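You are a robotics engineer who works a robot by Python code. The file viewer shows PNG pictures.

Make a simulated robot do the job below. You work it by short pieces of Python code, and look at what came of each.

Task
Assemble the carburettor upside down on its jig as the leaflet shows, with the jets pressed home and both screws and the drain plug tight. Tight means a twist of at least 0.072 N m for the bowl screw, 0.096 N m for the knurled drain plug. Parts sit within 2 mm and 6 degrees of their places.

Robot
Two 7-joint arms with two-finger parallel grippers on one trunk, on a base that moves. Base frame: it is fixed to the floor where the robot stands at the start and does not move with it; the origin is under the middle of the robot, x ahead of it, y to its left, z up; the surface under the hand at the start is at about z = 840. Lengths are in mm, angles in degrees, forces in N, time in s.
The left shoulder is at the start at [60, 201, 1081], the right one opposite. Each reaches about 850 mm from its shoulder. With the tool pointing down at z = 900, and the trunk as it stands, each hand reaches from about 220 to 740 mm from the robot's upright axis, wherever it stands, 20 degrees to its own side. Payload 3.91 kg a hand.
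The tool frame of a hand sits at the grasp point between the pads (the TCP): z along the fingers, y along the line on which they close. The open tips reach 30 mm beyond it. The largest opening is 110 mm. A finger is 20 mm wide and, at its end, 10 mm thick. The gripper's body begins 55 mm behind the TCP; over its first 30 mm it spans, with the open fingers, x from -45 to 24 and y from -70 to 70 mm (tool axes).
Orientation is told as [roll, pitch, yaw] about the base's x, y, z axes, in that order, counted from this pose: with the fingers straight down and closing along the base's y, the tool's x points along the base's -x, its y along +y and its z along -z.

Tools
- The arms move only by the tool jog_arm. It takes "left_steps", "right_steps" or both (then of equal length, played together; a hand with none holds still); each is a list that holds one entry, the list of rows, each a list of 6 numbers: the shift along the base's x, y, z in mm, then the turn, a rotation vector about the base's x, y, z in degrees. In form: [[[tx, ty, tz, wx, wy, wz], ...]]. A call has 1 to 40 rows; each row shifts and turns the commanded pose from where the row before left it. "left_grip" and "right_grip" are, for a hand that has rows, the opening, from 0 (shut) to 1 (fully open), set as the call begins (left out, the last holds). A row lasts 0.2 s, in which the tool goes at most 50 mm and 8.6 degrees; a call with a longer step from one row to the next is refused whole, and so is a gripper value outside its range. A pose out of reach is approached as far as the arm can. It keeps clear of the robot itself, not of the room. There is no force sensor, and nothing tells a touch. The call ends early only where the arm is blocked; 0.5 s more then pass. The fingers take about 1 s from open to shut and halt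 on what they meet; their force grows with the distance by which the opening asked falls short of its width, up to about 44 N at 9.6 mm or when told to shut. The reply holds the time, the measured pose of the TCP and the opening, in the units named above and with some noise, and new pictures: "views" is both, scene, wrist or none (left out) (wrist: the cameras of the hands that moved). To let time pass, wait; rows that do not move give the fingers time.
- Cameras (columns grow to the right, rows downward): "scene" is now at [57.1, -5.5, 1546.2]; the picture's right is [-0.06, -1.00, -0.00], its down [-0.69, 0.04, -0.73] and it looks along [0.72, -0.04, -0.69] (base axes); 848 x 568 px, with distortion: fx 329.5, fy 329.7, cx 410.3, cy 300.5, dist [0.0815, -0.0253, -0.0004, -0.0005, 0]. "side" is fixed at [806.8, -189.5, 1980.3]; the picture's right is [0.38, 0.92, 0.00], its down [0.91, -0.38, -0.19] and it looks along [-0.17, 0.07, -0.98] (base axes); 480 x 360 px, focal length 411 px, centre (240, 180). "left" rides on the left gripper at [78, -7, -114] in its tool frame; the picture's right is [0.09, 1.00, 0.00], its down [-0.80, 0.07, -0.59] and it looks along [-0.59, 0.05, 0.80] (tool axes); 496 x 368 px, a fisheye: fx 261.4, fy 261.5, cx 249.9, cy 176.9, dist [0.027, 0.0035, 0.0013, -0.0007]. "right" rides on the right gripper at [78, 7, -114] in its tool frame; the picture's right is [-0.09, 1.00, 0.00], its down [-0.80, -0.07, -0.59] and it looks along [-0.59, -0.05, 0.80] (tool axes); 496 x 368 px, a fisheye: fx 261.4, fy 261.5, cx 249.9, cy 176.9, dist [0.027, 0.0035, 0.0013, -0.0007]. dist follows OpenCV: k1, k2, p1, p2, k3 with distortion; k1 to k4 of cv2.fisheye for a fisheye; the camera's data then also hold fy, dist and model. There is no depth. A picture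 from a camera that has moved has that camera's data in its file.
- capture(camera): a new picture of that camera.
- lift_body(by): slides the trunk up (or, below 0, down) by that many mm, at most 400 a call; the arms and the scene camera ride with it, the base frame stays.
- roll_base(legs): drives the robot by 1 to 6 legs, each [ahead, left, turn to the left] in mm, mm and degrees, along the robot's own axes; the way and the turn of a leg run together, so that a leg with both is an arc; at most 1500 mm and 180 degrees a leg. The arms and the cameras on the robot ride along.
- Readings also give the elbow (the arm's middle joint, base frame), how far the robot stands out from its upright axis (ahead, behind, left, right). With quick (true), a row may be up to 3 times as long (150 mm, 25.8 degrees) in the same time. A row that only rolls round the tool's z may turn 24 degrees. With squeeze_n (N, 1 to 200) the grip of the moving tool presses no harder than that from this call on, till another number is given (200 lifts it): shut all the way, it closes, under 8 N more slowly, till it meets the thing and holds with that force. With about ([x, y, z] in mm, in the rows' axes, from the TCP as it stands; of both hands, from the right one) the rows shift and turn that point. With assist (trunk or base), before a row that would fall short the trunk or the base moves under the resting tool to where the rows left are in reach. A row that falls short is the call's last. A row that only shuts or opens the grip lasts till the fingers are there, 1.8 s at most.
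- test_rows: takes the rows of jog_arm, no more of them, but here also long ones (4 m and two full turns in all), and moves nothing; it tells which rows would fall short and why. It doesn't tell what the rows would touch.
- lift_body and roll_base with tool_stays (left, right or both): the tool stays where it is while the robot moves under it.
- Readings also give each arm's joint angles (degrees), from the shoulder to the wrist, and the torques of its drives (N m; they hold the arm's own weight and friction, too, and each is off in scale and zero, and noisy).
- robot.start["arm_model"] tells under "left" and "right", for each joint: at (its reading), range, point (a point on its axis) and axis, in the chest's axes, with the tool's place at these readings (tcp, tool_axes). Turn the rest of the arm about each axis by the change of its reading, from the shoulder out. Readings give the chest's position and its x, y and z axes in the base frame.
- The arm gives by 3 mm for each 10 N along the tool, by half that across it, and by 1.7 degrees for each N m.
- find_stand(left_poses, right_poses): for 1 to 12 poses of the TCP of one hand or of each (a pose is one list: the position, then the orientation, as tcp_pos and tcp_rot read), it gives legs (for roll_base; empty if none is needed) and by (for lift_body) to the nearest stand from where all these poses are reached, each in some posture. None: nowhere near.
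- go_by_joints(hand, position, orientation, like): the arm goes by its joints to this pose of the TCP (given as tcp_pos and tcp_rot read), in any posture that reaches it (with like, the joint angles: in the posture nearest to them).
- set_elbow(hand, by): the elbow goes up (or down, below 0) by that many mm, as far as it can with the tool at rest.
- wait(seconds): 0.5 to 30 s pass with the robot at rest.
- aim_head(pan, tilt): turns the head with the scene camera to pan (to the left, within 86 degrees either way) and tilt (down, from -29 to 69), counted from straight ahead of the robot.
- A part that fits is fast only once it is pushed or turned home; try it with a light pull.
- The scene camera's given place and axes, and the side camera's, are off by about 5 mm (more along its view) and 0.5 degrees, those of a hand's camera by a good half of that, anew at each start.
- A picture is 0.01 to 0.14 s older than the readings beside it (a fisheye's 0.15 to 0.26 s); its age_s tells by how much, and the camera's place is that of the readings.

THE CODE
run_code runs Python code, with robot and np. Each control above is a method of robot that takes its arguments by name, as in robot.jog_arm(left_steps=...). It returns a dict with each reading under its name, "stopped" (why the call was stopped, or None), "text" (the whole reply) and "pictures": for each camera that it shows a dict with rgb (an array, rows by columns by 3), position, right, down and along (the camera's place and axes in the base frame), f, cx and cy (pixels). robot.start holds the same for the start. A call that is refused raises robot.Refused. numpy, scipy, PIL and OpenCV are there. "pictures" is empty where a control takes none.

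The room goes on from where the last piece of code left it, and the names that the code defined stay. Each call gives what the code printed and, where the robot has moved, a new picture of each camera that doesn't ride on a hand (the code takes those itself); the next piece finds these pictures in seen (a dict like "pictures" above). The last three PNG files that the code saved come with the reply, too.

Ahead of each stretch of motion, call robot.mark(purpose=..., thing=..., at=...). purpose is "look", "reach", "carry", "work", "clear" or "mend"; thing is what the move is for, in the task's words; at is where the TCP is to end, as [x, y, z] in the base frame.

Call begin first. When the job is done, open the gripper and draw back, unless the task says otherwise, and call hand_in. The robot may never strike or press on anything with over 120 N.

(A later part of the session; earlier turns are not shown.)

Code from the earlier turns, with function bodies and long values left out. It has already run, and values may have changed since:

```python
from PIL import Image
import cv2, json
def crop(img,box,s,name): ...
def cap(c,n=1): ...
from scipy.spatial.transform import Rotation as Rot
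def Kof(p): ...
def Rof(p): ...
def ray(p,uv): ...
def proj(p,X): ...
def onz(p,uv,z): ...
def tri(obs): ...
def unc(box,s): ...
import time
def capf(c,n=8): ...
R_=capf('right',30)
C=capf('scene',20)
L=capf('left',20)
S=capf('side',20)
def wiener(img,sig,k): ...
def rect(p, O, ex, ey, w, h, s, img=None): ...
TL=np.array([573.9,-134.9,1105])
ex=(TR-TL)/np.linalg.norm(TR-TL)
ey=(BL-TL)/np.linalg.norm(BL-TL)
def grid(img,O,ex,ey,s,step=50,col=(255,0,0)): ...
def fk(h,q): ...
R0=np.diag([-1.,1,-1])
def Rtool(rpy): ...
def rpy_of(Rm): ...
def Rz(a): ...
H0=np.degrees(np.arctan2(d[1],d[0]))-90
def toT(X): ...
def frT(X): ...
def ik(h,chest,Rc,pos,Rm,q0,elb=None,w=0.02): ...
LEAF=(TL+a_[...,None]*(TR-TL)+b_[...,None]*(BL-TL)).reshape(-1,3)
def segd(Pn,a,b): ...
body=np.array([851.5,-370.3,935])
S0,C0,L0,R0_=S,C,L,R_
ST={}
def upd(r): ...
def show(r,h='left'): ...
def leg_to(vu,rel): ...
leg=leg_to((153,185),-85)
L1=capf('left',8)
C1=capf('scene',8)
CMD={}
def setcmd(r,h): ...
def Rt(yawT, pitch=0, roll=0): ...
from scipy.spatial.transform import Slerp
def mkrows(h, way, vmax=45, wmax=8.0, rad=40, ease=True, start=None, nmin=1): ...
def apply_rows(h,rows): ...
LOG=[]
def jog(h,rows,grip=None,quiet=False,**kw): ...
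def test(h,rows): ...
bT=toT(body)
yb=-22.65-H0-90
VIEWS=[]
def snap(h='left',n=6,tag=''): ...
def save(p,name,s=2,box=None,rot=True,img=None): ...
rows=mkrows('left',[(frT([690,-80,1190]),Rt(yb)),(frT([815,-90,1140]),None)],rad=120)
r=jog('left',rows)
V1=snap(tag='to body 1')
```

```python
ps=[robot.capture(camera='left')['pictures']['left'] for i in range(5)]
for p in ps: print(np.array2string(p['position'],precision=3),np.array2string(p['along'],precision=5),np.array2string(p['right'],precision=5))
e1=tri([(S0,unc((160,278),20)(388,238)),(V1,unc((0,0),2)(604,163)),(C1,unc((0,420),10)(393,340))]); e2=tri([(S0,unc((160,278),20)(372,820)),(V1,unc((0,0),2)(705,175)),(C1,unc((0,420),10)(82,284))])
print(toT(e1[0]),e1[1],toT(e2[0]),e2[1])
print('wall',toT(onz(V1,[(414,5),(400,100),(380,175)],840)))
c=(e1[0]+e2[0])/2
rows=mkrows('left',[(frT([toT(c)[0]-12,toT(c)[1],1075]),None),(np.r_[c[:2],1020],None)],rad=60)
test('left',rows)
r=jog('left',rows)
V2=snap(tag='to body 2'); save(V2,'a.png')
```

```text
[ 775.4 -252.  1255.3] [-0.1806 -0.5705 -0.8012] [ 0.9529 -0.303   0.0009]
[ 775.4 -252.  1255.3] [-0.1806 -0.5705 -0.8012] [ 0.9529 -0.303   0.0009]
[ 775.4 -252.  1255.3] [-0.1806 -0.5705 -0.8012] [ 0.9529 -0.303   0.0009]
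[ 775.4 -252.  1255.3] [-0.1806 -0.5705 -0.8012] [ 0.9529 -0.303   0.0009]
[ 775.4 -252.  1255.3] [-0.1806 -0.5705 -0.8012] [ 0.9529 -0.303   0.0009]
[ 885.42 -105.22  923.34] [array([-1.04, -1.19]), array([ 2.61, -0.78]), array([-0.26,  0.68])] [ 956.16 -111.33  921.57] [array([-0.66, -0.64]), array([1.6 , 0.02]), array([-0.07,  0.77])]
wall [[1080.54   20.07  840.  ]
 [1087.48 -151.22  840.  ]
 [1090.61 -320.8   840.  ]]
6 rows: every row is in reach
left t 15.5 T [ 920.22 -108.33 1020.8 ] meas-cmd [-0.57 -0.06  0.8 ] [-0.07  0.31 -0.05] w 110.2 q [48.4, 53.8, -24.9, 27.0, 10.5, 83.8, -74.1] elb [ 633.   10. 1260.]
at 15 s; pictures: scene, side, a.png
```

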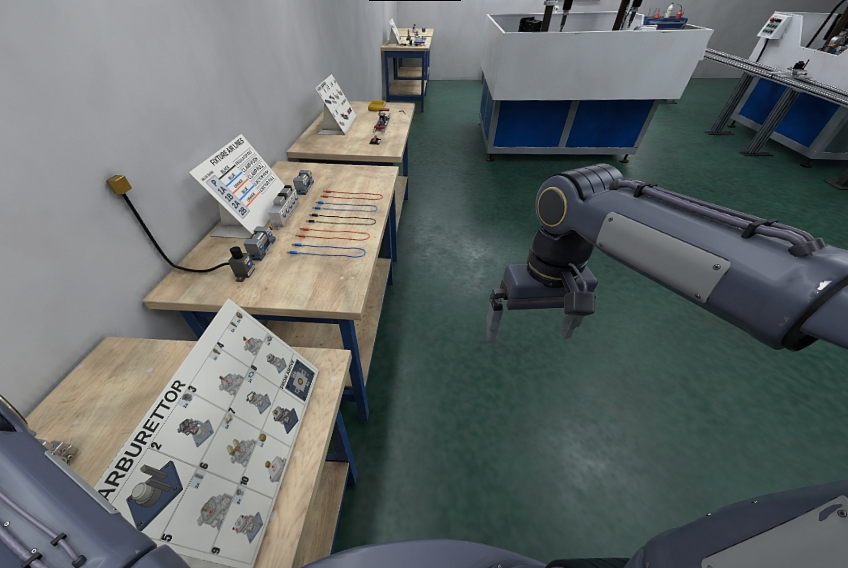

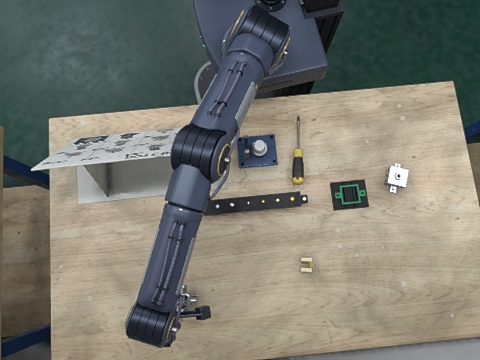

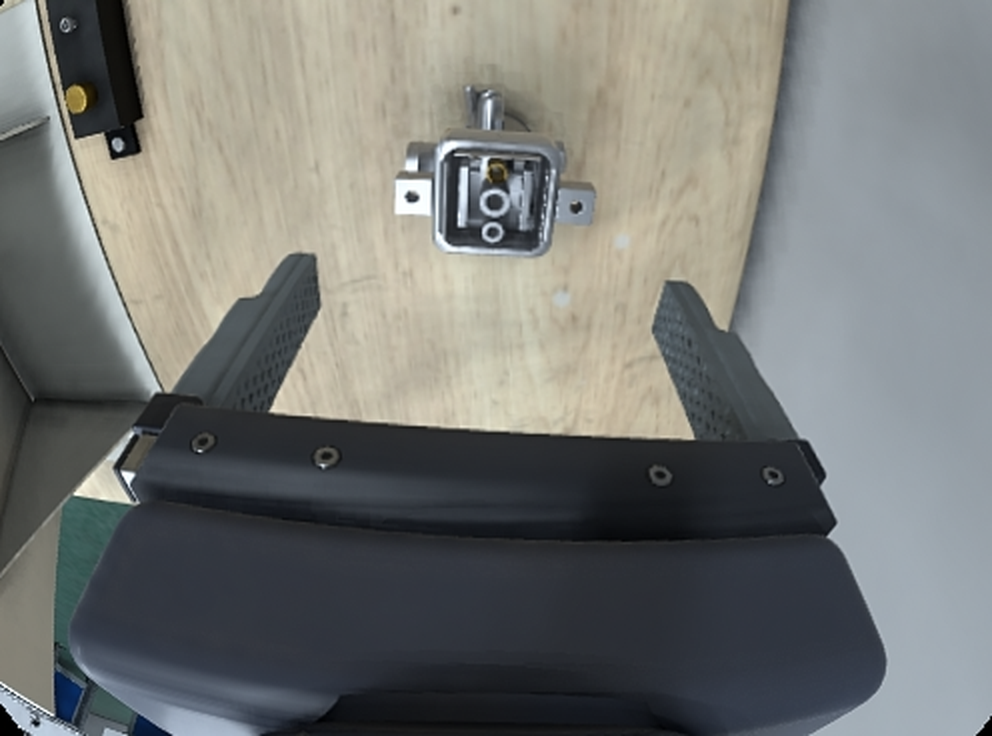

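```python
L0['tcp']=np.array(robot.start['left_tcp_pos']);L0['Rt']=Rtool(robot.start['left_tcp_rot'])
L1['tcp']=np.array([277.4,-304.7,1195.0]);L1['Rt']=Rtool([0,.2,-98.7])
for p in [L0,L1,V1,V2]:
    print(p['Rt'].T@(p['position']-p['tcp']), np.round((Rof(p)@p['Rt']).ravel(),4).tolist(), (p['cmd'][1].T@(p['position']-p['cmd'][0]) if 'cmd' in p else ''))
def zoom(p,c,hw,s,name=None,marks=None,sharp=False):
    x0,y0=int(round(c[0]-hw[0])),int(round(c[1]-hw[1])); w,h=2*hw[0],2*hw[1]
    src=p['f32'] if not sharp else wiener(p['f32'],sharp,0.01)
    M=np.array([[1/s,0,x0+.5/s-.5],[0,1/s,y0+.5/s-.5]])
    im=np.clip(cv2.warpAffine(src,M,(int(w*s),int(h*s)),flags=cv2.INTER_CUBIC|cv2.WARP_INVERSE_MAP),0,255).astype(np.uint8).copy()
    st=5 if s>=10 else 10
    for x in range(x0,x0+w):
        if x%st==0:
            X=int((x-x0+.5)*s); cv2.line(im,(X,0),(X,6),(255,0,0),1); cv2.putText(im,str(x),(X-10,18),0,.38,(255,0,0),1)
    for y in range(y0,y0+h):
        if y%st==0:
            Y=int((y-y0+.5)*s); cv2.line(im,(0,Y),(6,Y),(255,0,0),1); cv2.putText(im,str(y),(8,Y+4),0,.38,(255,0,0),1)
    if marks is not None:
        for m in marks:
            if isinstance(m,tuple) and len(m)==2 and np.ndim(m[0])>0: pts,col=m
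            else: pts,col=m,(255,0,255)
            pts=np.array(pts,float).reshape(-1,2); q=((pts-[x0,y0]+.5)*s-.5)
            if len(q)==1: cv2.drawMarker(im,tuple(int(round(a)) for a in q[0]),col,cv2.MARKER_CROSS,10,1)
            else: cv2.polylines(im,[np.round(q*16).astype(np.int32)],False,col,1,cv2.LINE_AA,4)
    if name: Image.fromarray(im).save(name)
    return im
def blob(p,uv,r=3,dark=True,chan=None):
    g=p['f32'].mean(2) if chan is None else chan(p['f32'])
    uv=np.array(uv,float)
    for it in range(6):
        xs=np.arange(-r-1,r+1.01,.25); X,Y=np.meshgrid(xs,xs); m=np.hypot(X,Y)<=r
        val=cv2.remap(g.astype(np.float32),(X+uv[0]).astype(np.float32),(Y+uv[1]).astype(np.float32),cv2.INTER_LINEAR)
        if dark: val=-val
        ring=np.median(val[(np.hypot(X,Y)>r-.5)&m]); top=val[m].max(); th=ring+.3*(top-ring)
        w=np.clip(val-th,0,.4*(top-ring))*m
        uv=uv+[(w*X).sum()/w.sum(),(w*Y).sum()/w.sum()]
    return uv
zoom(V2,(247,85),(58,48),10,'a.png'); zoom(V1,(324,75),(42,35),12,'b.png')
E1=[(V1,blob(V1,(302,81),2.5)),(V2,blob(V2,(206,98.5),4))]; E2=[(V1,blob(V1,(352,87),2.5)),(V2,blob(V2,(288,103),4))]
e1=tri(E1);e2=tri(E2); print(E1[0][1],E1[1][1],E2[0][1],E2[1][1]);print(toT(e1[0]),e1[1],toT(e2[0]),e2[1],np.linalg.norm(e1[0]-e2[0]))
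```

```text
[  77.29   -7.03 -113.5 ] [0.0897, 0.9959, -0.0002, -0.8017, 0.0721, -0.5934, -0.591, 0.0533, 0.8049] 
[  78.02   -6.42 -114.33] [0.0873, 0.9962, -0.0006, -0.8007, 0.0698, -0.5949, -0.5927, 0.0525, 0.8037] 
[  76.61   -7.09 -114.72] [0.0899, 0.9959, 0.0004, -0.8011, 0.0724, -0.5941, -0.5917, 0.0532, 0.8044] [  76.78   -7.24 -115.3 ]
[  78.18   -8.35 -114.49] [0.0893, 0.996, -0.0018, -0.8008, 0.0706, -0.5948, -0.5923, 0.0545, 0.8039] [  78.28   -8.24 -115.2 ]
[301.37  81.27] [205.49  98.21] [351.53  87.78] [287.71 103.47]
[ 881.18 -104.78  923.45] [array([-0.17, -1.2 ]), array([0.35, 1.82])] [ 951.64 -110.33  923.  ] [array([-0.26, -1.1 ]), array([0.44, 1.71])] 70.68494909418466
at 15 s; pictures: a.png, b.png
```

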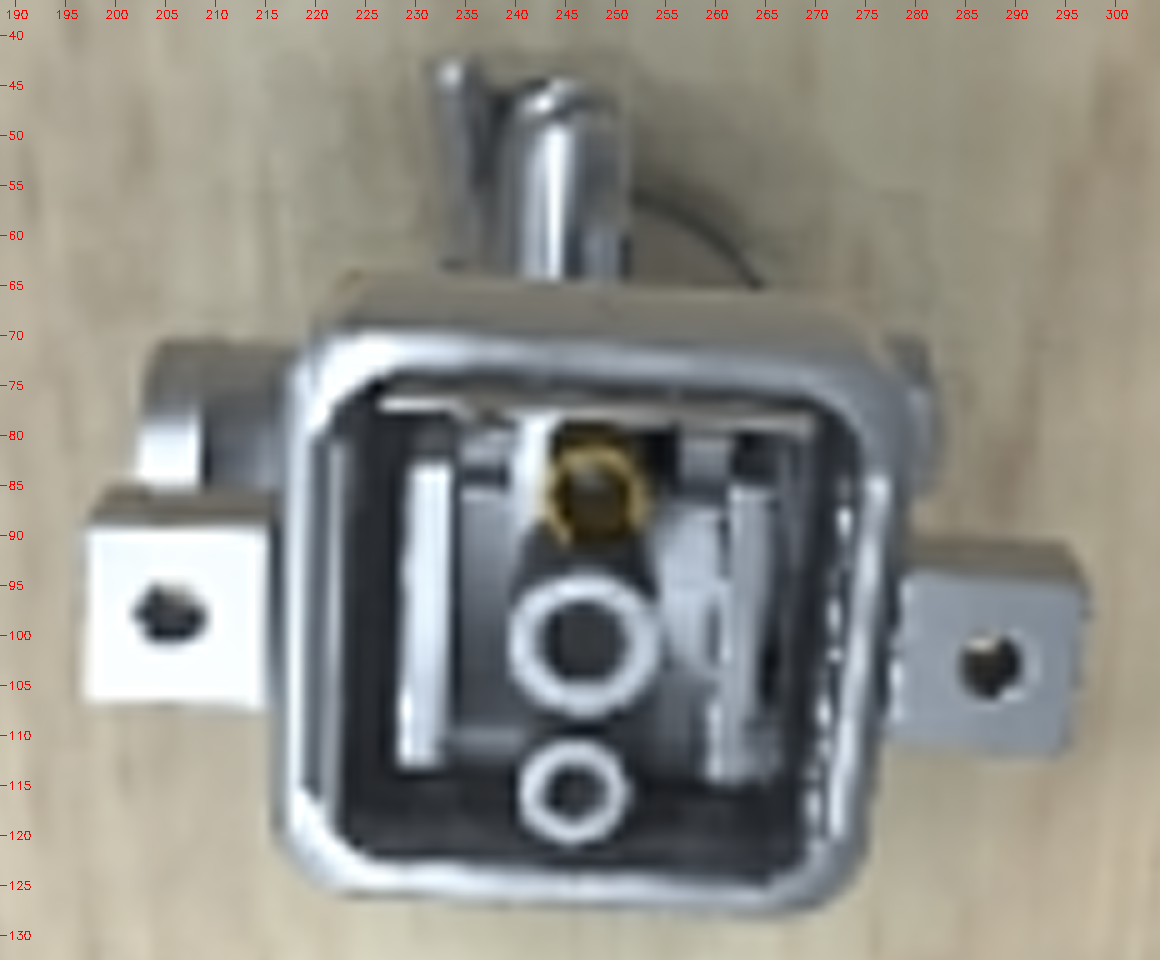

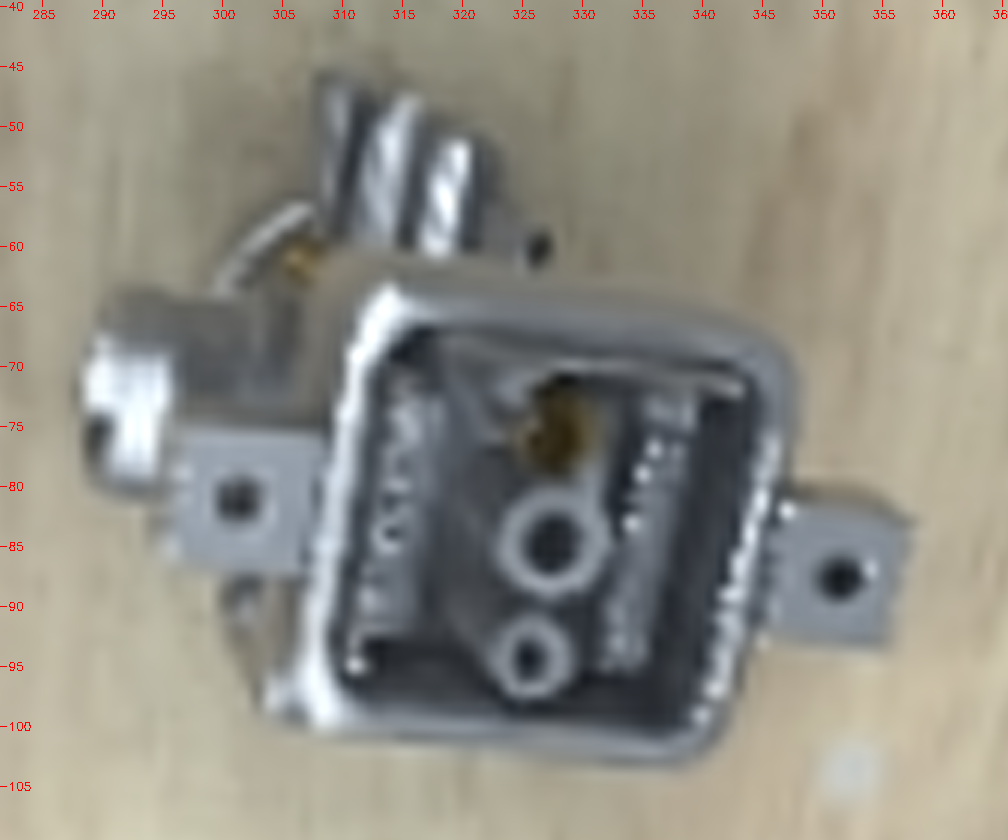

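```python
zoom(V1,(135,165),(45,45),11,'a.png'); zoom(V1,(355,180),(45,45),11,'b.png'); zoom(V2,(248,225),(200,45),3.6,'c.png')
```

```text
at 15 s; pictures: a.png, b.png, c.png
```

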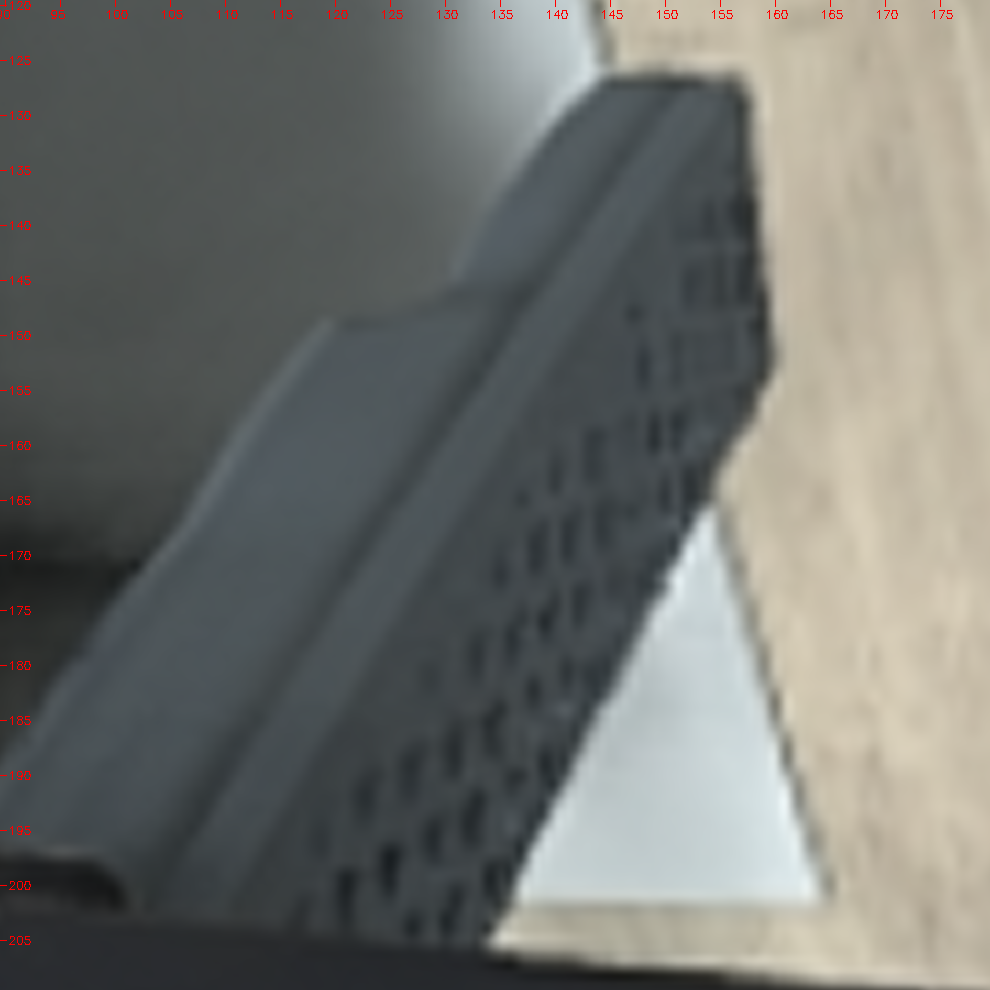

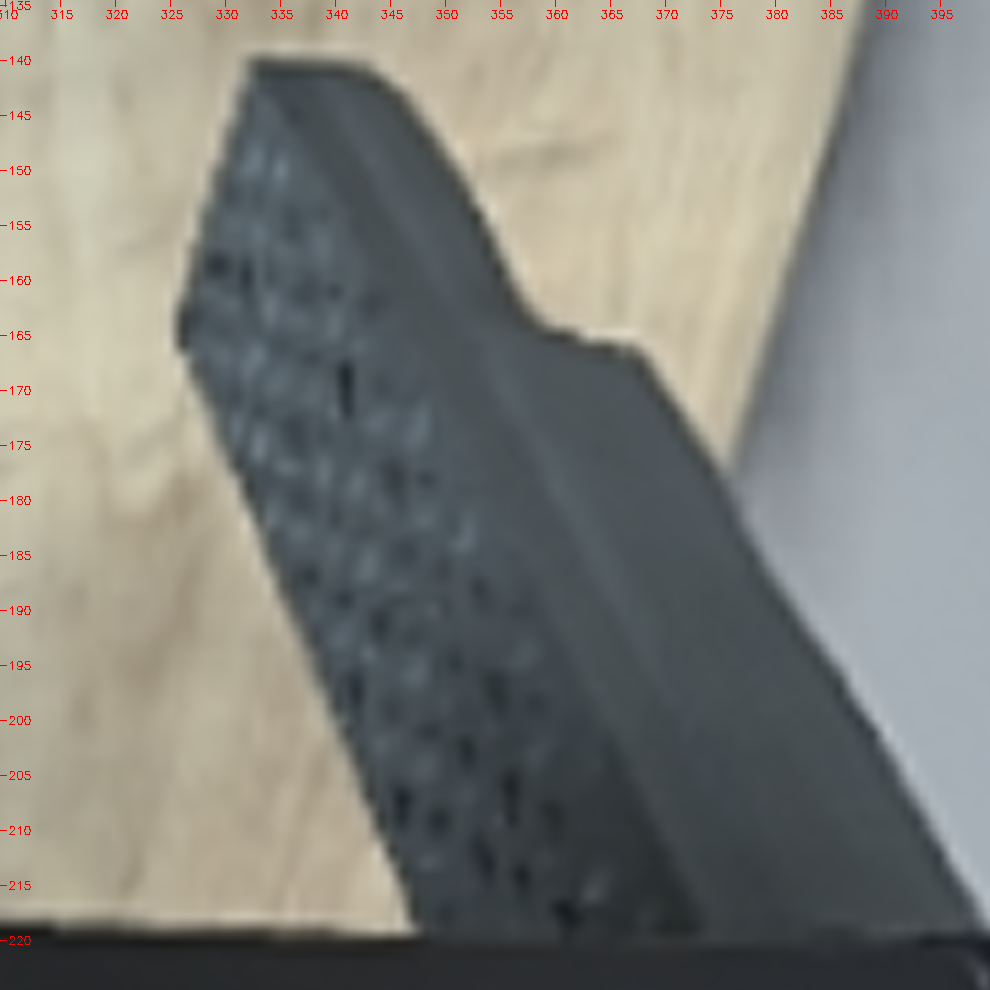

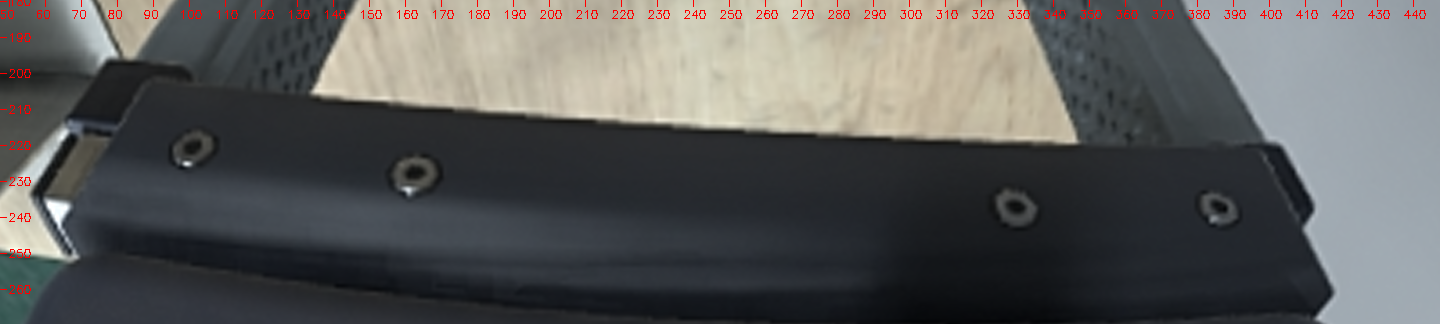

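```python
Ms=[Rof(p)@p['Rt'] for p in [L0,L1,V1,V2]]
RN={'left':Rot.from_matrix(np.array(Ms)).mean().as_matrix()}; TN={'left':np.array([77.7,-7.1,-114.2])}
print(np.round(RN['left'],4).tolist())
def toolcam(h,t=None,Rm=None):
    p={k:V1[k] for k in('f','fy','cx','cy','dist','model')}; Rm=RN[h] if Rm is None else Rm
    p['position']=TN[h] if t is None else t; p['right'],p['down'],p['along']=Rm; return p
def ony(p,uv,y):
    d=ray(p,uv)[0]; return p['position']+d*(y-p['position'][1])/d[1]
tc=toolcam('left')
FT=[((157.3,126.5),(332.3,139.8)),((159.9,153.2),(325.4,165.2)),((133.8,205.5),(347.3,219.2))]
for a,b in FT: print(ony(tc,a,-55.1),ony(tc,b,55.1))
SC=[(blob(V2,(101,220.7),2.5),blob(V2,(385.7,237.2),2.5)),(blob(V2,(162.5,228),2.5),blob(V2,(329,237.3),2.5))]; print(SC)
def onx(p,uv,x):
    d=ray(p,uv)[0]; return p['position']+d*(x-p['position'][0])/d[0]
for a,b in SC: print(onx(tc,a,24),onx(tc,b,24))
def orthoT(p,v0,u0,nv,nu,s=1.,z=840,img=None):
    # picture as seen by the robot: up = +v, right = -u ; (v0,u0) top-left corner
    return rect(p,frT([v0,u0,z]),frT([0,-1,0]),frT([-1,0,0]),nu,nv,s,img)
Image.fromarray(np.hstack([orthoT(p,1080,40,480,400,1.2) for p in (V1,V2,S0)])).save('a.png')
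```

```text
[[0.089, 0.996, -0.0006], [-0.8011, 0.0713, -0.5943], [-0.5919, 0.0534, 0.8042]]
[ 10.93 -55.1   19.32] [ 2.69 55.1  36.16]
[ -7.14 -55.1   18.95] [-17.47  55.1   35.45]
[ -7.26 -55.1  -28.4 ] [-16.78  55.1  -18.46]
[(array([101.03, 220.49]), array([386.36, 237.01])), (array([162.74, 227.55]), array([329.75, 237.01]))]
[ 24.   -45.43 -67.58] [ 24.    39.74 -67.2 ]
[ 24.   -26.25 -67.46] [ 24.    20.53 -67.26]
at 15 s; pictures: a.png
```

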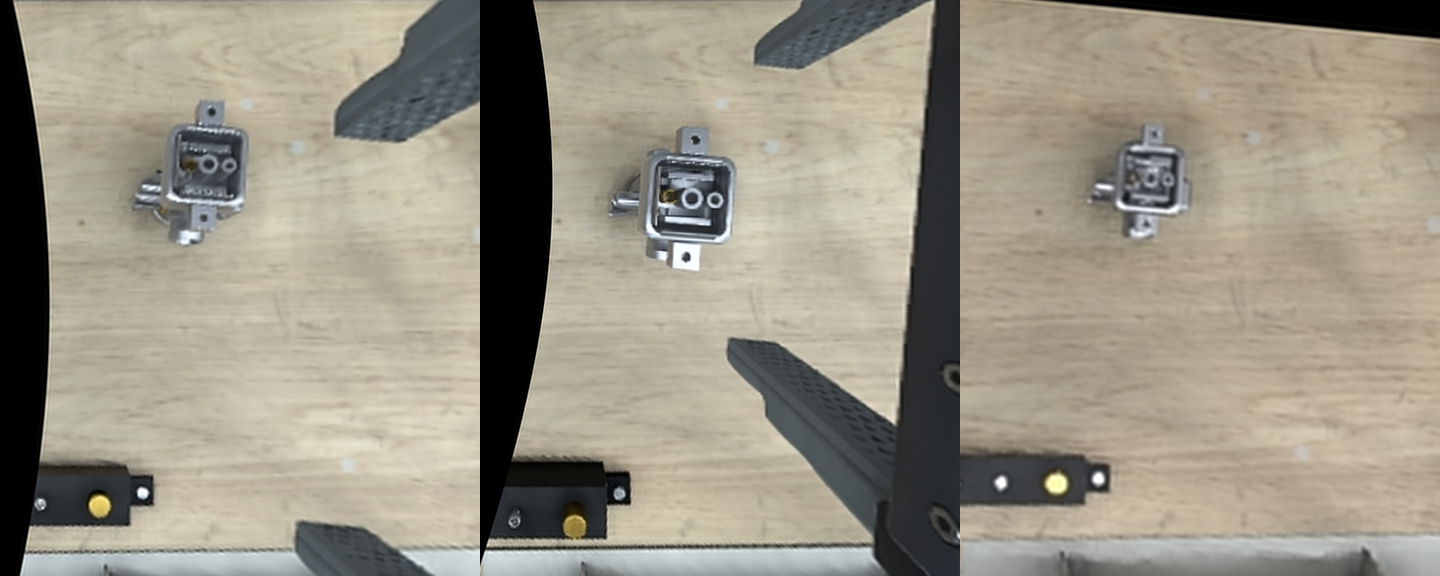

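```python
from scipy import ndimage as ndi
CAL={'left':np.zeros(6),'right':np.zeros(6)}   # shift (tool axes), turn (deg, tool axes)
ZT=[840.]
def toolpose(p):
    h=p['h']; Rc=Rof(p); U,_,Vt=np.linalg.svd(Rc); Rc=U@Vt
    Rw=Rc.T@RN[h]; return p['position']-Rw@TN[h],Rw
def rv(a): return Rot.from_rotvec(np.radians(a)).as_matrix()
def cam(p,cal=None,d=None):
    d=p.get('d',np.zeros(6)) if d is None else d
    q=dict(p)
    if 'h' in p:
        cal=CAL[p['h']] if cal is None else cal
        t,Rw=toolpose(p); t=t+d[:3]; Rw=rv(d[3:])@Rw
        q['position']=t+Rw@(TN[p['h']]+cal[:3]); Rc=(Rw@rv(cal[3:])@RN[p['h']].T).T
        q['T']=(t,Rw)
    else:
        q['position']=p['position']+d[:3]; Rc=(rv(d[3:])@Rof(p).T).T
    q['right'],q['down'],q['along']=Rc; return q
def tcam(h,cal=None):
    cal=CAL[h] if cal is None else cal
    return toolcam(h,TN[h]+cal[:3],(rv(cal[3:])@RN[h].T).T)
def woodmask(p):
    if 'wm' in p: return p['wm']
    f=cv2.GaussianBlur(p['f32'],(0,0),0.8); r_,g_,b_=f[...,0],f[...,1],f[...,2]
    m=(r_>105)&(r_-b_>10)&(r_-b_<0.42*r_)&(r_>g_-4)
    m=ndi.binary_opening(m,iterations=2)
    holes=ndi.binary_fill_holes(m)&~m; lb,n=ndi.label(holes)
    for i in range(1,n+1):
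        k=lb==i
        if k.sum()<400 and np.percentile(r_[k],5)>120 and np.percentile(r_[k],95)<245 and np.percentile((r_-b_)[k],90)<0.42*200: m|=k
    m=ndi.binary_erosion(m,iterations=3); p['wm']=m.astype(np.float32); return p['wm']
GV,GU=np.arange(385,1075,1.),np.arange(-430,690,1.)
GX=frT(np.stack(list(np.meshgrid(GV,GU,indexing='ij'))+[np.zeros((len(GV),len(GU)))],-1))
def ortho(p):
    q=cam(p); X=GX.reshape(-1,3)+[0,0,ZT[0]]
    Xs=(GX[::5,::5]).reshape(-1,3)+[0,0,ZT[0]]; sh=GX[::5,::5].shape[:2]
    uv=proj(q,Xs).reshape(*sh,2).astype(np.float32)
    front=(((Xs-q['position'])@q['along'])>0.25*np.linalg.norm(Xs-q['position'],axis=1)).reshape(sh)
    gy,gx=np.meshgrid(np.arange(len(GV))/5,np.arange(len(GU))/5,indexing='ij'); gx=gx.astype(np.float32);gy=gy.astype(np.float32)
    up=lambda a: cv2.remap(a.astype(np.float32),gx,gy,cv2.INTER_LINEAR,borderMode=cv2.BORDER_REPLICATE)
    U,V=up(uv[...,0]),up(uv[...,1])
    J=np.stack([np.stack(np.gradient(uv[...,k],5.),-1) for k in(0,1)],-2); res=1/np.maximum(np.linalg.svd(J,compute_uv=False)[...,1],1e-3)
    g=cv2.remap(np.log(p['f32'].mean(2)+5),U,V,cv2.INTER_CUBIC); m=(cv2.remap(woodmask(p),U,V,cv2.INTER_LINEAR)>0.99)&(up(front)>0.99)
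    res=up(res); m&=res<4
    mf=m.astype(np.float32); lo=cv2.GaussianBlur(g*mf,(0,0),6)/(cv2.GaussianBlur(mf,(0,0),6)+1e-4)
    return dict(g=(g-lo)*mf,m=m,res=res,cam=q)
def match(a,b,oa,ob,hw=20,step=28,sr=9,thr=0.72):
    out=[]; ok=cv2.boxFilter((oa['m']&ob['m']).astype(np.float32),-1,(2*hw+1,2*hw+1))
    for i in range(hw+sr+8,len(GV)-hw-sr-8,step):
        for j in range(hw+sr+8,len(GU)-hw-sr-8,step):
            if ok[i,j]<0.93: continue
            ra,rb=oa['res'][i,j],ob['res'][i,j]; rm=max(ra,rb,1.)
            k=hw+sr+7; sl=(slice(i-k,i+k+1),slice(j-k,j+k+1))
            A=cv2.GaussianBlur(oa['g'][sl],(0,0),np.sqrt(max(.6*rm**2-.3*ra**2,.3))); B=cv2.GaussianBlur(ob['g'][sl],(0,0),np.sqrt(max(.6*rm**2-.3*rb**2,.3)))
            Tm=A[k-hw:k+hw+1,k-hw:k+hw+1]; cc=cv2.matchTemplate(B[7:-7,7:-7],Tm,cv2.TM_CCOEFF_NORMED)
            y,x=np.unravel_index(cc.argmax(),cc.shape)
            if cc[y,x]<thr or min(y,x)==0 or max(y,x)==2*sr: continue
            c=cc[y-1:y+2,x-1:x+2].astype(float); gq=np.array([c[2,1]-c[0,1],c[1,2]-c[1,0]])/2
            Hq=-np.array([[c[2,1]-2*c[1,1]+c[0,1],(c[2,2]-c[2,0]-c[0,2]+c[0,0])/4],[0,c[1,2]-2*c[1,1]+c[1,0]]]); Hq[1,0]=Hq[0,1]
            if np.linalg.eigvalsh(Hq)[0]<=1e-3: continue
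            dd=np.linalg.solve(Hq,gq)
            if np.abs(dd).max()>1.2: continue
            dd+=[y-sr,x-sr]
            cov=np.linalg.inv(Hq)*(1.02-c[1,1])*rm**2/120+np.eye(2)*(0.08*rm)**2
            Xa=frT([GV[i],GU[j],ZT[0]]); Xb=frT([GV[i]+dd[0],GU[j]+dd[1],ZT[0]])
            out.append((proj(oa['cam'],Xa)[0],proj(ob['cam'],Xb)[0],np.linalg.cholesky(np.linalg.inv(cov)).T,dd,c[1,1]))
    if len(out)<3: return None
    return dict(a=a,b=b,ua=np.array([o[0] for o in out]),ub=np.array([o[1] for o in out]),W=np.array([o[2] for o in out]),dd=np.array([o[3] for o in out]))
L0['h']='left';L1['h']='left'
t0=time.time(); BV=[S0,C0,L0,V1,V2]; OO=[ortho(p) for p in BV]; MM=[]
for i in range(len(BV)):
    for j in range(i):
        m=match(BV[i],BV[j],OO[i],OO[j])
        if m: MM.append(m); print(i,j,len(m['ua']),np.median(m['dd'],0),m['dd'].std(0))
print(time.time()-t0)
Image.fromarray(np.vstack([np.hstack([np.clip(OO[k]['g']*1200+128,0,255).astype(np.uint8)[::-1,::-1] for k in kk]) for kk in((0,2),(3,4))])).resize((1600,986)).save('a.png')
```

```text
1 0 74 [-0.54 -1.75] [0.66 0.54]
2 0 69 [-1.39 -0.97] [0.37 0.31]
2 1 55 [-0.38  0.87] [0.45 0.29]
3 0 35 [8.26 3.92] [0.18 0.98]
4 0 67 [ 6.74 -0.91] [0.45 0.7 ]
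4 3 58 [-2.26 -3.72] [0.84 0.86]
1.7825641632080078
at 15 s; pictures: a.png
```

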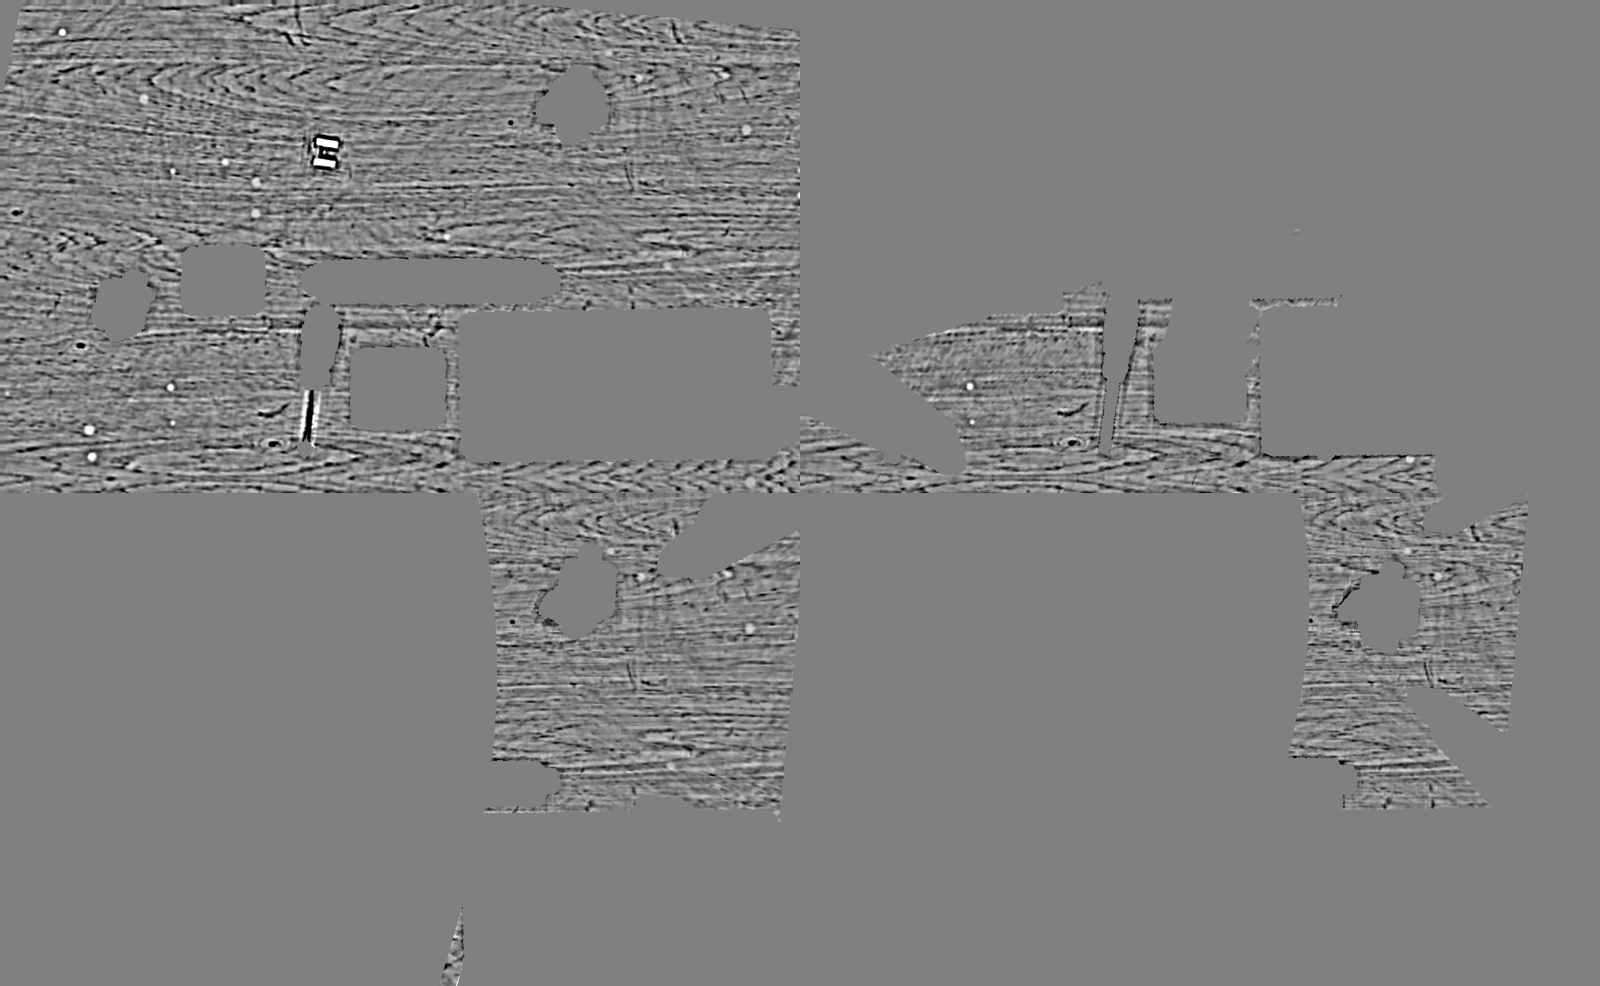

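```python
def camdirs(p,uv):
    q=dict(p); q['right'],q['down'],q['along']=np.eye(3); return ray(q,uv)
FING={'left':dict(tips=[(110.2,FT[0],FT[1])],edge=[(110.2,FT[2])],scr=SC)}
def fing_res(h,cal,g):
    tc=tcam(h,cal); out=[]; F=FING[h]; hw,zt,dw=g[0],g[1],g[2]
    for w,n,f in F['tips']:
        y=w/2+dw
        if n is not None: out.append((proj(tc,[[hw,-y,zt],[hw,y,zt]])-n).ravel()/.35)
        if f is not None: out.append((proj(tc,[[-hw,-y,zt],[-hw,y,zt]])-f).ravel()/.5)
    for w,(a,b) in F['edge']:
        y=w/2+dw; A=ony(tc,a,-y);B=ony(tc,b,y); z=(A[2]+B[2])/2
        out.append((proj(tc,[[-hw,-y,z],[-hw,y,z]])-[a,b]).ravel()/.7)
    for k,(a,b) in enumerate(F['scr']):
        out.append((proj(tc,[[g[3],-g[5+k],g[4]],[g[3],g[5+k],g[4]]])-[a,b]).ravel()/.3)
    return np.concatenate(out)
GEO=np.array([10,30,0,24,-67,43,23.])
def BA(views,matches,sp=.3,sa=.1,free=None,verbose=True,fixcal=False):
    global GEO
    hs=[] if fixcal else sorted({p['h'] for p in views if 'h' in p and p['h'] in FING})
    free=views if free is None else free
    idx={id(p):k for k,p in enumerate(free)}; n0=6*len(hs)+(0 if fixcal else 8)
    x0=np.concatenate([CAL[h] for h in hs]+([] if fixcal else [GEO,ZT])+[p.get('d',np.zeros(6)) for p in free])
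    for m in matches:
        if 'da' not in m: m['da']=camdirs(m['a'],m['ua']); m['db']=camdirs(m['b'],m['ub'])
    def pose(p,x):
        cal=x[6*hs.index(p['h']):][:6] if p.get('h') in hs else None
        d=x[n0+6*idx[id(p)]:][:6] if id(p) in idx else None
        q=cam(p,cal,d); return q['position'],Rof(q)
    allv={id(p):p for m in matches for p in(m['a'],m['b'])}
    def mres(m,A,B,z):
        def pl(P_,d): w=d@P_[1]; return P_[0]+w*((z-P_[0][2])/w[:,2])[:,None]
        e=toT(pl(A,m['da'])-pl(B,m['db']))[:,:2]; return np.einsum('nij,nj->ni',m['W'],e)
    def prior(x):
        out=[]
        for k,h in enumerate(hs):
            c=x[6*k:][:6]; out+= [c/[2.5,2.5,2.5,.3,.3,.3],fing_res(h,c,x[n0-8:n0-1])]
        if not fixcal: g=x[n0-8:n0]; out.append((g-[10,30,0,24,-67,43,23,840])/[.6,.3,.15,5,8,8,8,1.0])
        for p in free:
            d=x[n0+6*idx[id(p)]:][:6]; out.append(d/([sp]*3+[sa]*3 if 'h' in p else [5,5,7,.5,.5,.5]))
        return np.concatenate(out)
    x=x0.copy(); N=len(x)
    for it in range(6):
        z=ZT[0] if fixcal else x[n0-1]
        PS={k:pose(p,x) for k,p in allv.items()}; DP={}
        for k,p in allv.items():
            cols=[]
            if p.get('h') in hs: cols+=list(range(6*hs.index(p['h']),6*hs.index(p['h'])+6))
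            if k in idx: cols+=list(range(n0+6*idx[k],n0+6*idx[k]+6))
            DP[k]={c:pose(p,x+1e-3*np.eye(N)[c]) for c in cols}
        r0=prior(x); Jp=np.array([(prior(x+1e-3*np.eye(N)[c])-r0)/1e-3 for c in range(N)]).T
        Hh=Jp.T@Jp; b=Jp.T@r0; allr=[]
        for m in matches:
            ka,kb=id(m['a']),id(m['b']); r=mres(m,PS[ka],PS[kb],z); nr=np.linalg.norm(r,axis=1); m['nr']=nr
            w=.5/np.sqrt(1+(nr/(2. if it>1 else 20))**2); cols=sorted(set(DP[ka])|set(DP[kb]))
            J=[(mres(m,DP[ka].get(c,PS[ka]),DP[kb].get(c,PS[kb]),z)-r)/1e-3 for c in cols]
            if not fixcal: cols.append(n0-1); J.append((mres(m,PS[ka],PS[kb],z+1e-3)-r)/1e-3)
            allr.append(nr)
            if not cols: continue
            J=(np.array(J)*w[None,:,None]).reshape(len(cols),-1).T
            Hh[np.ix_(cols,cols)]+=J.T@J; b[cols]+=J.T@(r*w[:,None]).ravel()
        x=x-np.linalg.solve(Hh,b)
    sd=np.sqrt(np.diag(np.linalg.inv(Hh)))
    for k,h in enumerate(hs):
        CAL[h]=x[6*k:][:6].copy()
        if verbose: print('CAL',h,CAL[h],'sd',sd[6*k:][:6],'fing',np.abs(fing_res(h,CAL[h],x[n0-8:n0-1])).max())
    if not fixcal:
        GEO=x[n0-8:n0-1].copy(); ZT[0]=x[n0-1]
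        if verbose: print('GEO',GEO,'ZT',ZT,sd[n0-1])
    for p in free:
        k=n0+6*idx[id(p)]; p['d']=x[k:k+6].copy()
        if verbose: print('  view',p.get('tag',''),'dT',toT(p['d'][:3]),toT(p['d'][3:]),'sd',sd[k:k+6])
    if verbose and allr: print('median res',np.median(np.concatenate(allr)))
BA(BV,MM,sp=.6,sa=.2)
OO=[ortho(p) for p in BV]; MM=[]
for i in range(len(BV)):
    for j in range(i):
        m=match(BV[i],BV[j],OO[i],OO[j])
        if m: MM.append(m); print(i,j,len(m['ua']),np.median(m['dd'],0),m['dd'].std(0))
BA(BV,MM,sp=.6,sa=.2)
def T3(obs):
    X,res=tri([(cam(p),uv) for p,uv in obs]); return toT(X),np.array(res).ravel()
print(T3(E1),T3(E2))
for p in (V1,V2): print(toT(cam(p)['T'][0]),toT(toolpose(p)[0]),toT(p['tcp']),toT(p['cmd'][0]))
```

```text
CAL left [ 2.56  2.65  0.92 -0.2   0.3   0.03] sd [0.37 0.31 0.54 0.08 0.12 0.09] fing 0.4866060089956932
GEO [  9.7   29.86   0.11  25.86 -65.36  43.34  23.8 ] ZT [np.float64(838.6061128687599)] 0.6831208869693135
  view  dT [-0.47  4.36 -1.91] [-0.05  0.17  0.02] sd [3.13 2.04 1.54 0.11 0.16 0.08]
  view  dT [-5.77  1.26 -0.37] [ 0.08  0.06 -0.18] sd [1.42 1.93 2.01 0.12 0.13 0.11]
  view  dT [-0.07 -0.2   0.48] [ 0.02 -0.05 -0.02] sd [0.57 0.56 0.5  0.11 0.13 0.1 ]
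  view to body 1 dT [ 0.67  0.76 -1.81] [0.12 0.01 0.03] sd [0.48 0.44 0.43 0.12 0.11 0.1 ]
  view to body 2 dT [-0.51 -0.64  1.84] [-0.03  0.03 -0.06] sd [0.49 0.47 0.4  0.11 0.1  0.1 ]
median res 0.4557687085486543
1 0 73 [ 0.01 -0.  ] [0.16 0.26]
2 0 67 [-0.03 -0.02] [0.13 0.22]
2 1 55 [-0.03 -0.04] [0.15 0.24]
3 0 129 [-0.04  0.09] [0.14 0.22]
4 0 68 [-0.08  0.07] [0.12 0.22]
4 3 57 [-0.02 -0.01] [0.07 0.12]
CAL left [ 2.62  2.61  0.96 -0.22  0.27  0.02] sd [0.36 0.31 0.54 0.08 0.12 0.08] fing 0.530660732845953
GEO [  9.7   29.86   0.11  25.62 -65.1   43.56  23.92] ZT [np.float64(838.6372775605283)] 0.6821114918854484
  view  dT [ 0.42  4.28 -1.67] [-0.06  0.2   0.02] sd [2.91 2.02 1.52 0.1  0.15 0.08]
  view  dT [-6.22  1.83  0.5 ] [ 0.03  0.06 -0.21] sd [1.39 1.84 1.95 0.11 0.12 0.11]
  view  dT [-0.07 -0.25  0.62] [-0.01 -0.04 -0.04] sd [0.57 0.56 0.5  0.11 0.12 0.1 ]
  view to body 1 dT [ 0.57  0.82 -1.98] [ 0.1  -0.05  0.02] sd [0.45 0.43 0.41 0.11 0.1  0.09]
  view to body 2 dT [-0.42 -0.66  1.86] [-0.05 -0.   -0.06] sd [0.48 0.47 0.4  0.11 0.09 0.09]
median res 0.43517742776750906
(array([885.  , -99.36, 927.57]), array([-0.01, -0.08,  0.02,  0.12])) (array([ 953.72, -104.43,  928.69]), array([-0.  , -0.01,  0.  ,  0.01]))
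[ 815.24  -90.67 1139.52] [ 814.67  -91.49 1141.5 ] [ 814.8   -90.43 1141.  ] [ 815.  -90. 1140.]
[ 918.77 -108.45 1023.  ] [ 919.18 -107.8  1021.15] [ 920.22 -108.33 1020.8 ] [ 920.79 -108.27 1020.  ]
at 15 s; pictures: none, as the robot has not moved
```

```python
V2b=snap(tag='to body 2b',n=6)
print(V2['age_s'],V2b['age_s'],V2['position'],V2b['position'])
print(blob(V2,(206,98.5),4),blob(V2b,(206,98.5),4),blob(V2,(288,103),4),blob(V2b,(288,103),4))
for i in range(4):
    r=robot.capture(camera='left'); p=r['pictures']['left']; p['f32']=p['rgb'].astype(np.float32); print(r['taken'],p['age_s'],p['position'],blob(p,(206,98.5),4))
```

```text
0.242 0.242 [ 870.8 -298.8 1135.2] [ 870.8 -298.8 1135.2]
[205.49  98.21] [205.48  98.2 ] [287.71 103.47] [287.71 103.47]
 0.242 [ 870.8 -298.8 1135.2] [205.48  98.21]
 0.242 [ 870.8 -298.8 1135.2] [205.5   98.23]
 0.242 [ 870.8 -298.8 1135.2] [205.49  98.21]
 0.242 [ 870.8 -298.8 1135.2] [205.5   98.23]
at 15 s; pictures: none, as the robot has not moved
```

```python
r=upd(robot.wait(seconds=0.5)); print(r['t'],toT(r['left_tcp_pos']),r['left_tcp_rot'])
V2b=snap(tag='to body 2b',n=6)
print(V2b['age_s'],V2['position'],V2b['position'],V2['along']*100,V2b['along']*100)
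print(blob(V2,(206,98.5),4),blob(V2b,(206,98.5),4),blob(V2,(288,103),4),blob(V2b,(288,103),4))
print(toT(toolpose(V2b)[0]))
```

```text
16.0 [ 920.16 -108.46 1021.2 ] [-0.2, -0.1, -112.7]
0.251 [ 870.8 -298.8 1135.2] [ 870.6 -298.8 1135.6] [-18.27 -56.71 -80.31] [-18.19 -56.74 -80.31]
[205.49  98.21] [204.66  98.87] [287.71 103.47] [287.73 103.99]
[ 919.11 -107.86 1021.55]
at 16 s; pictures: scene, side
```

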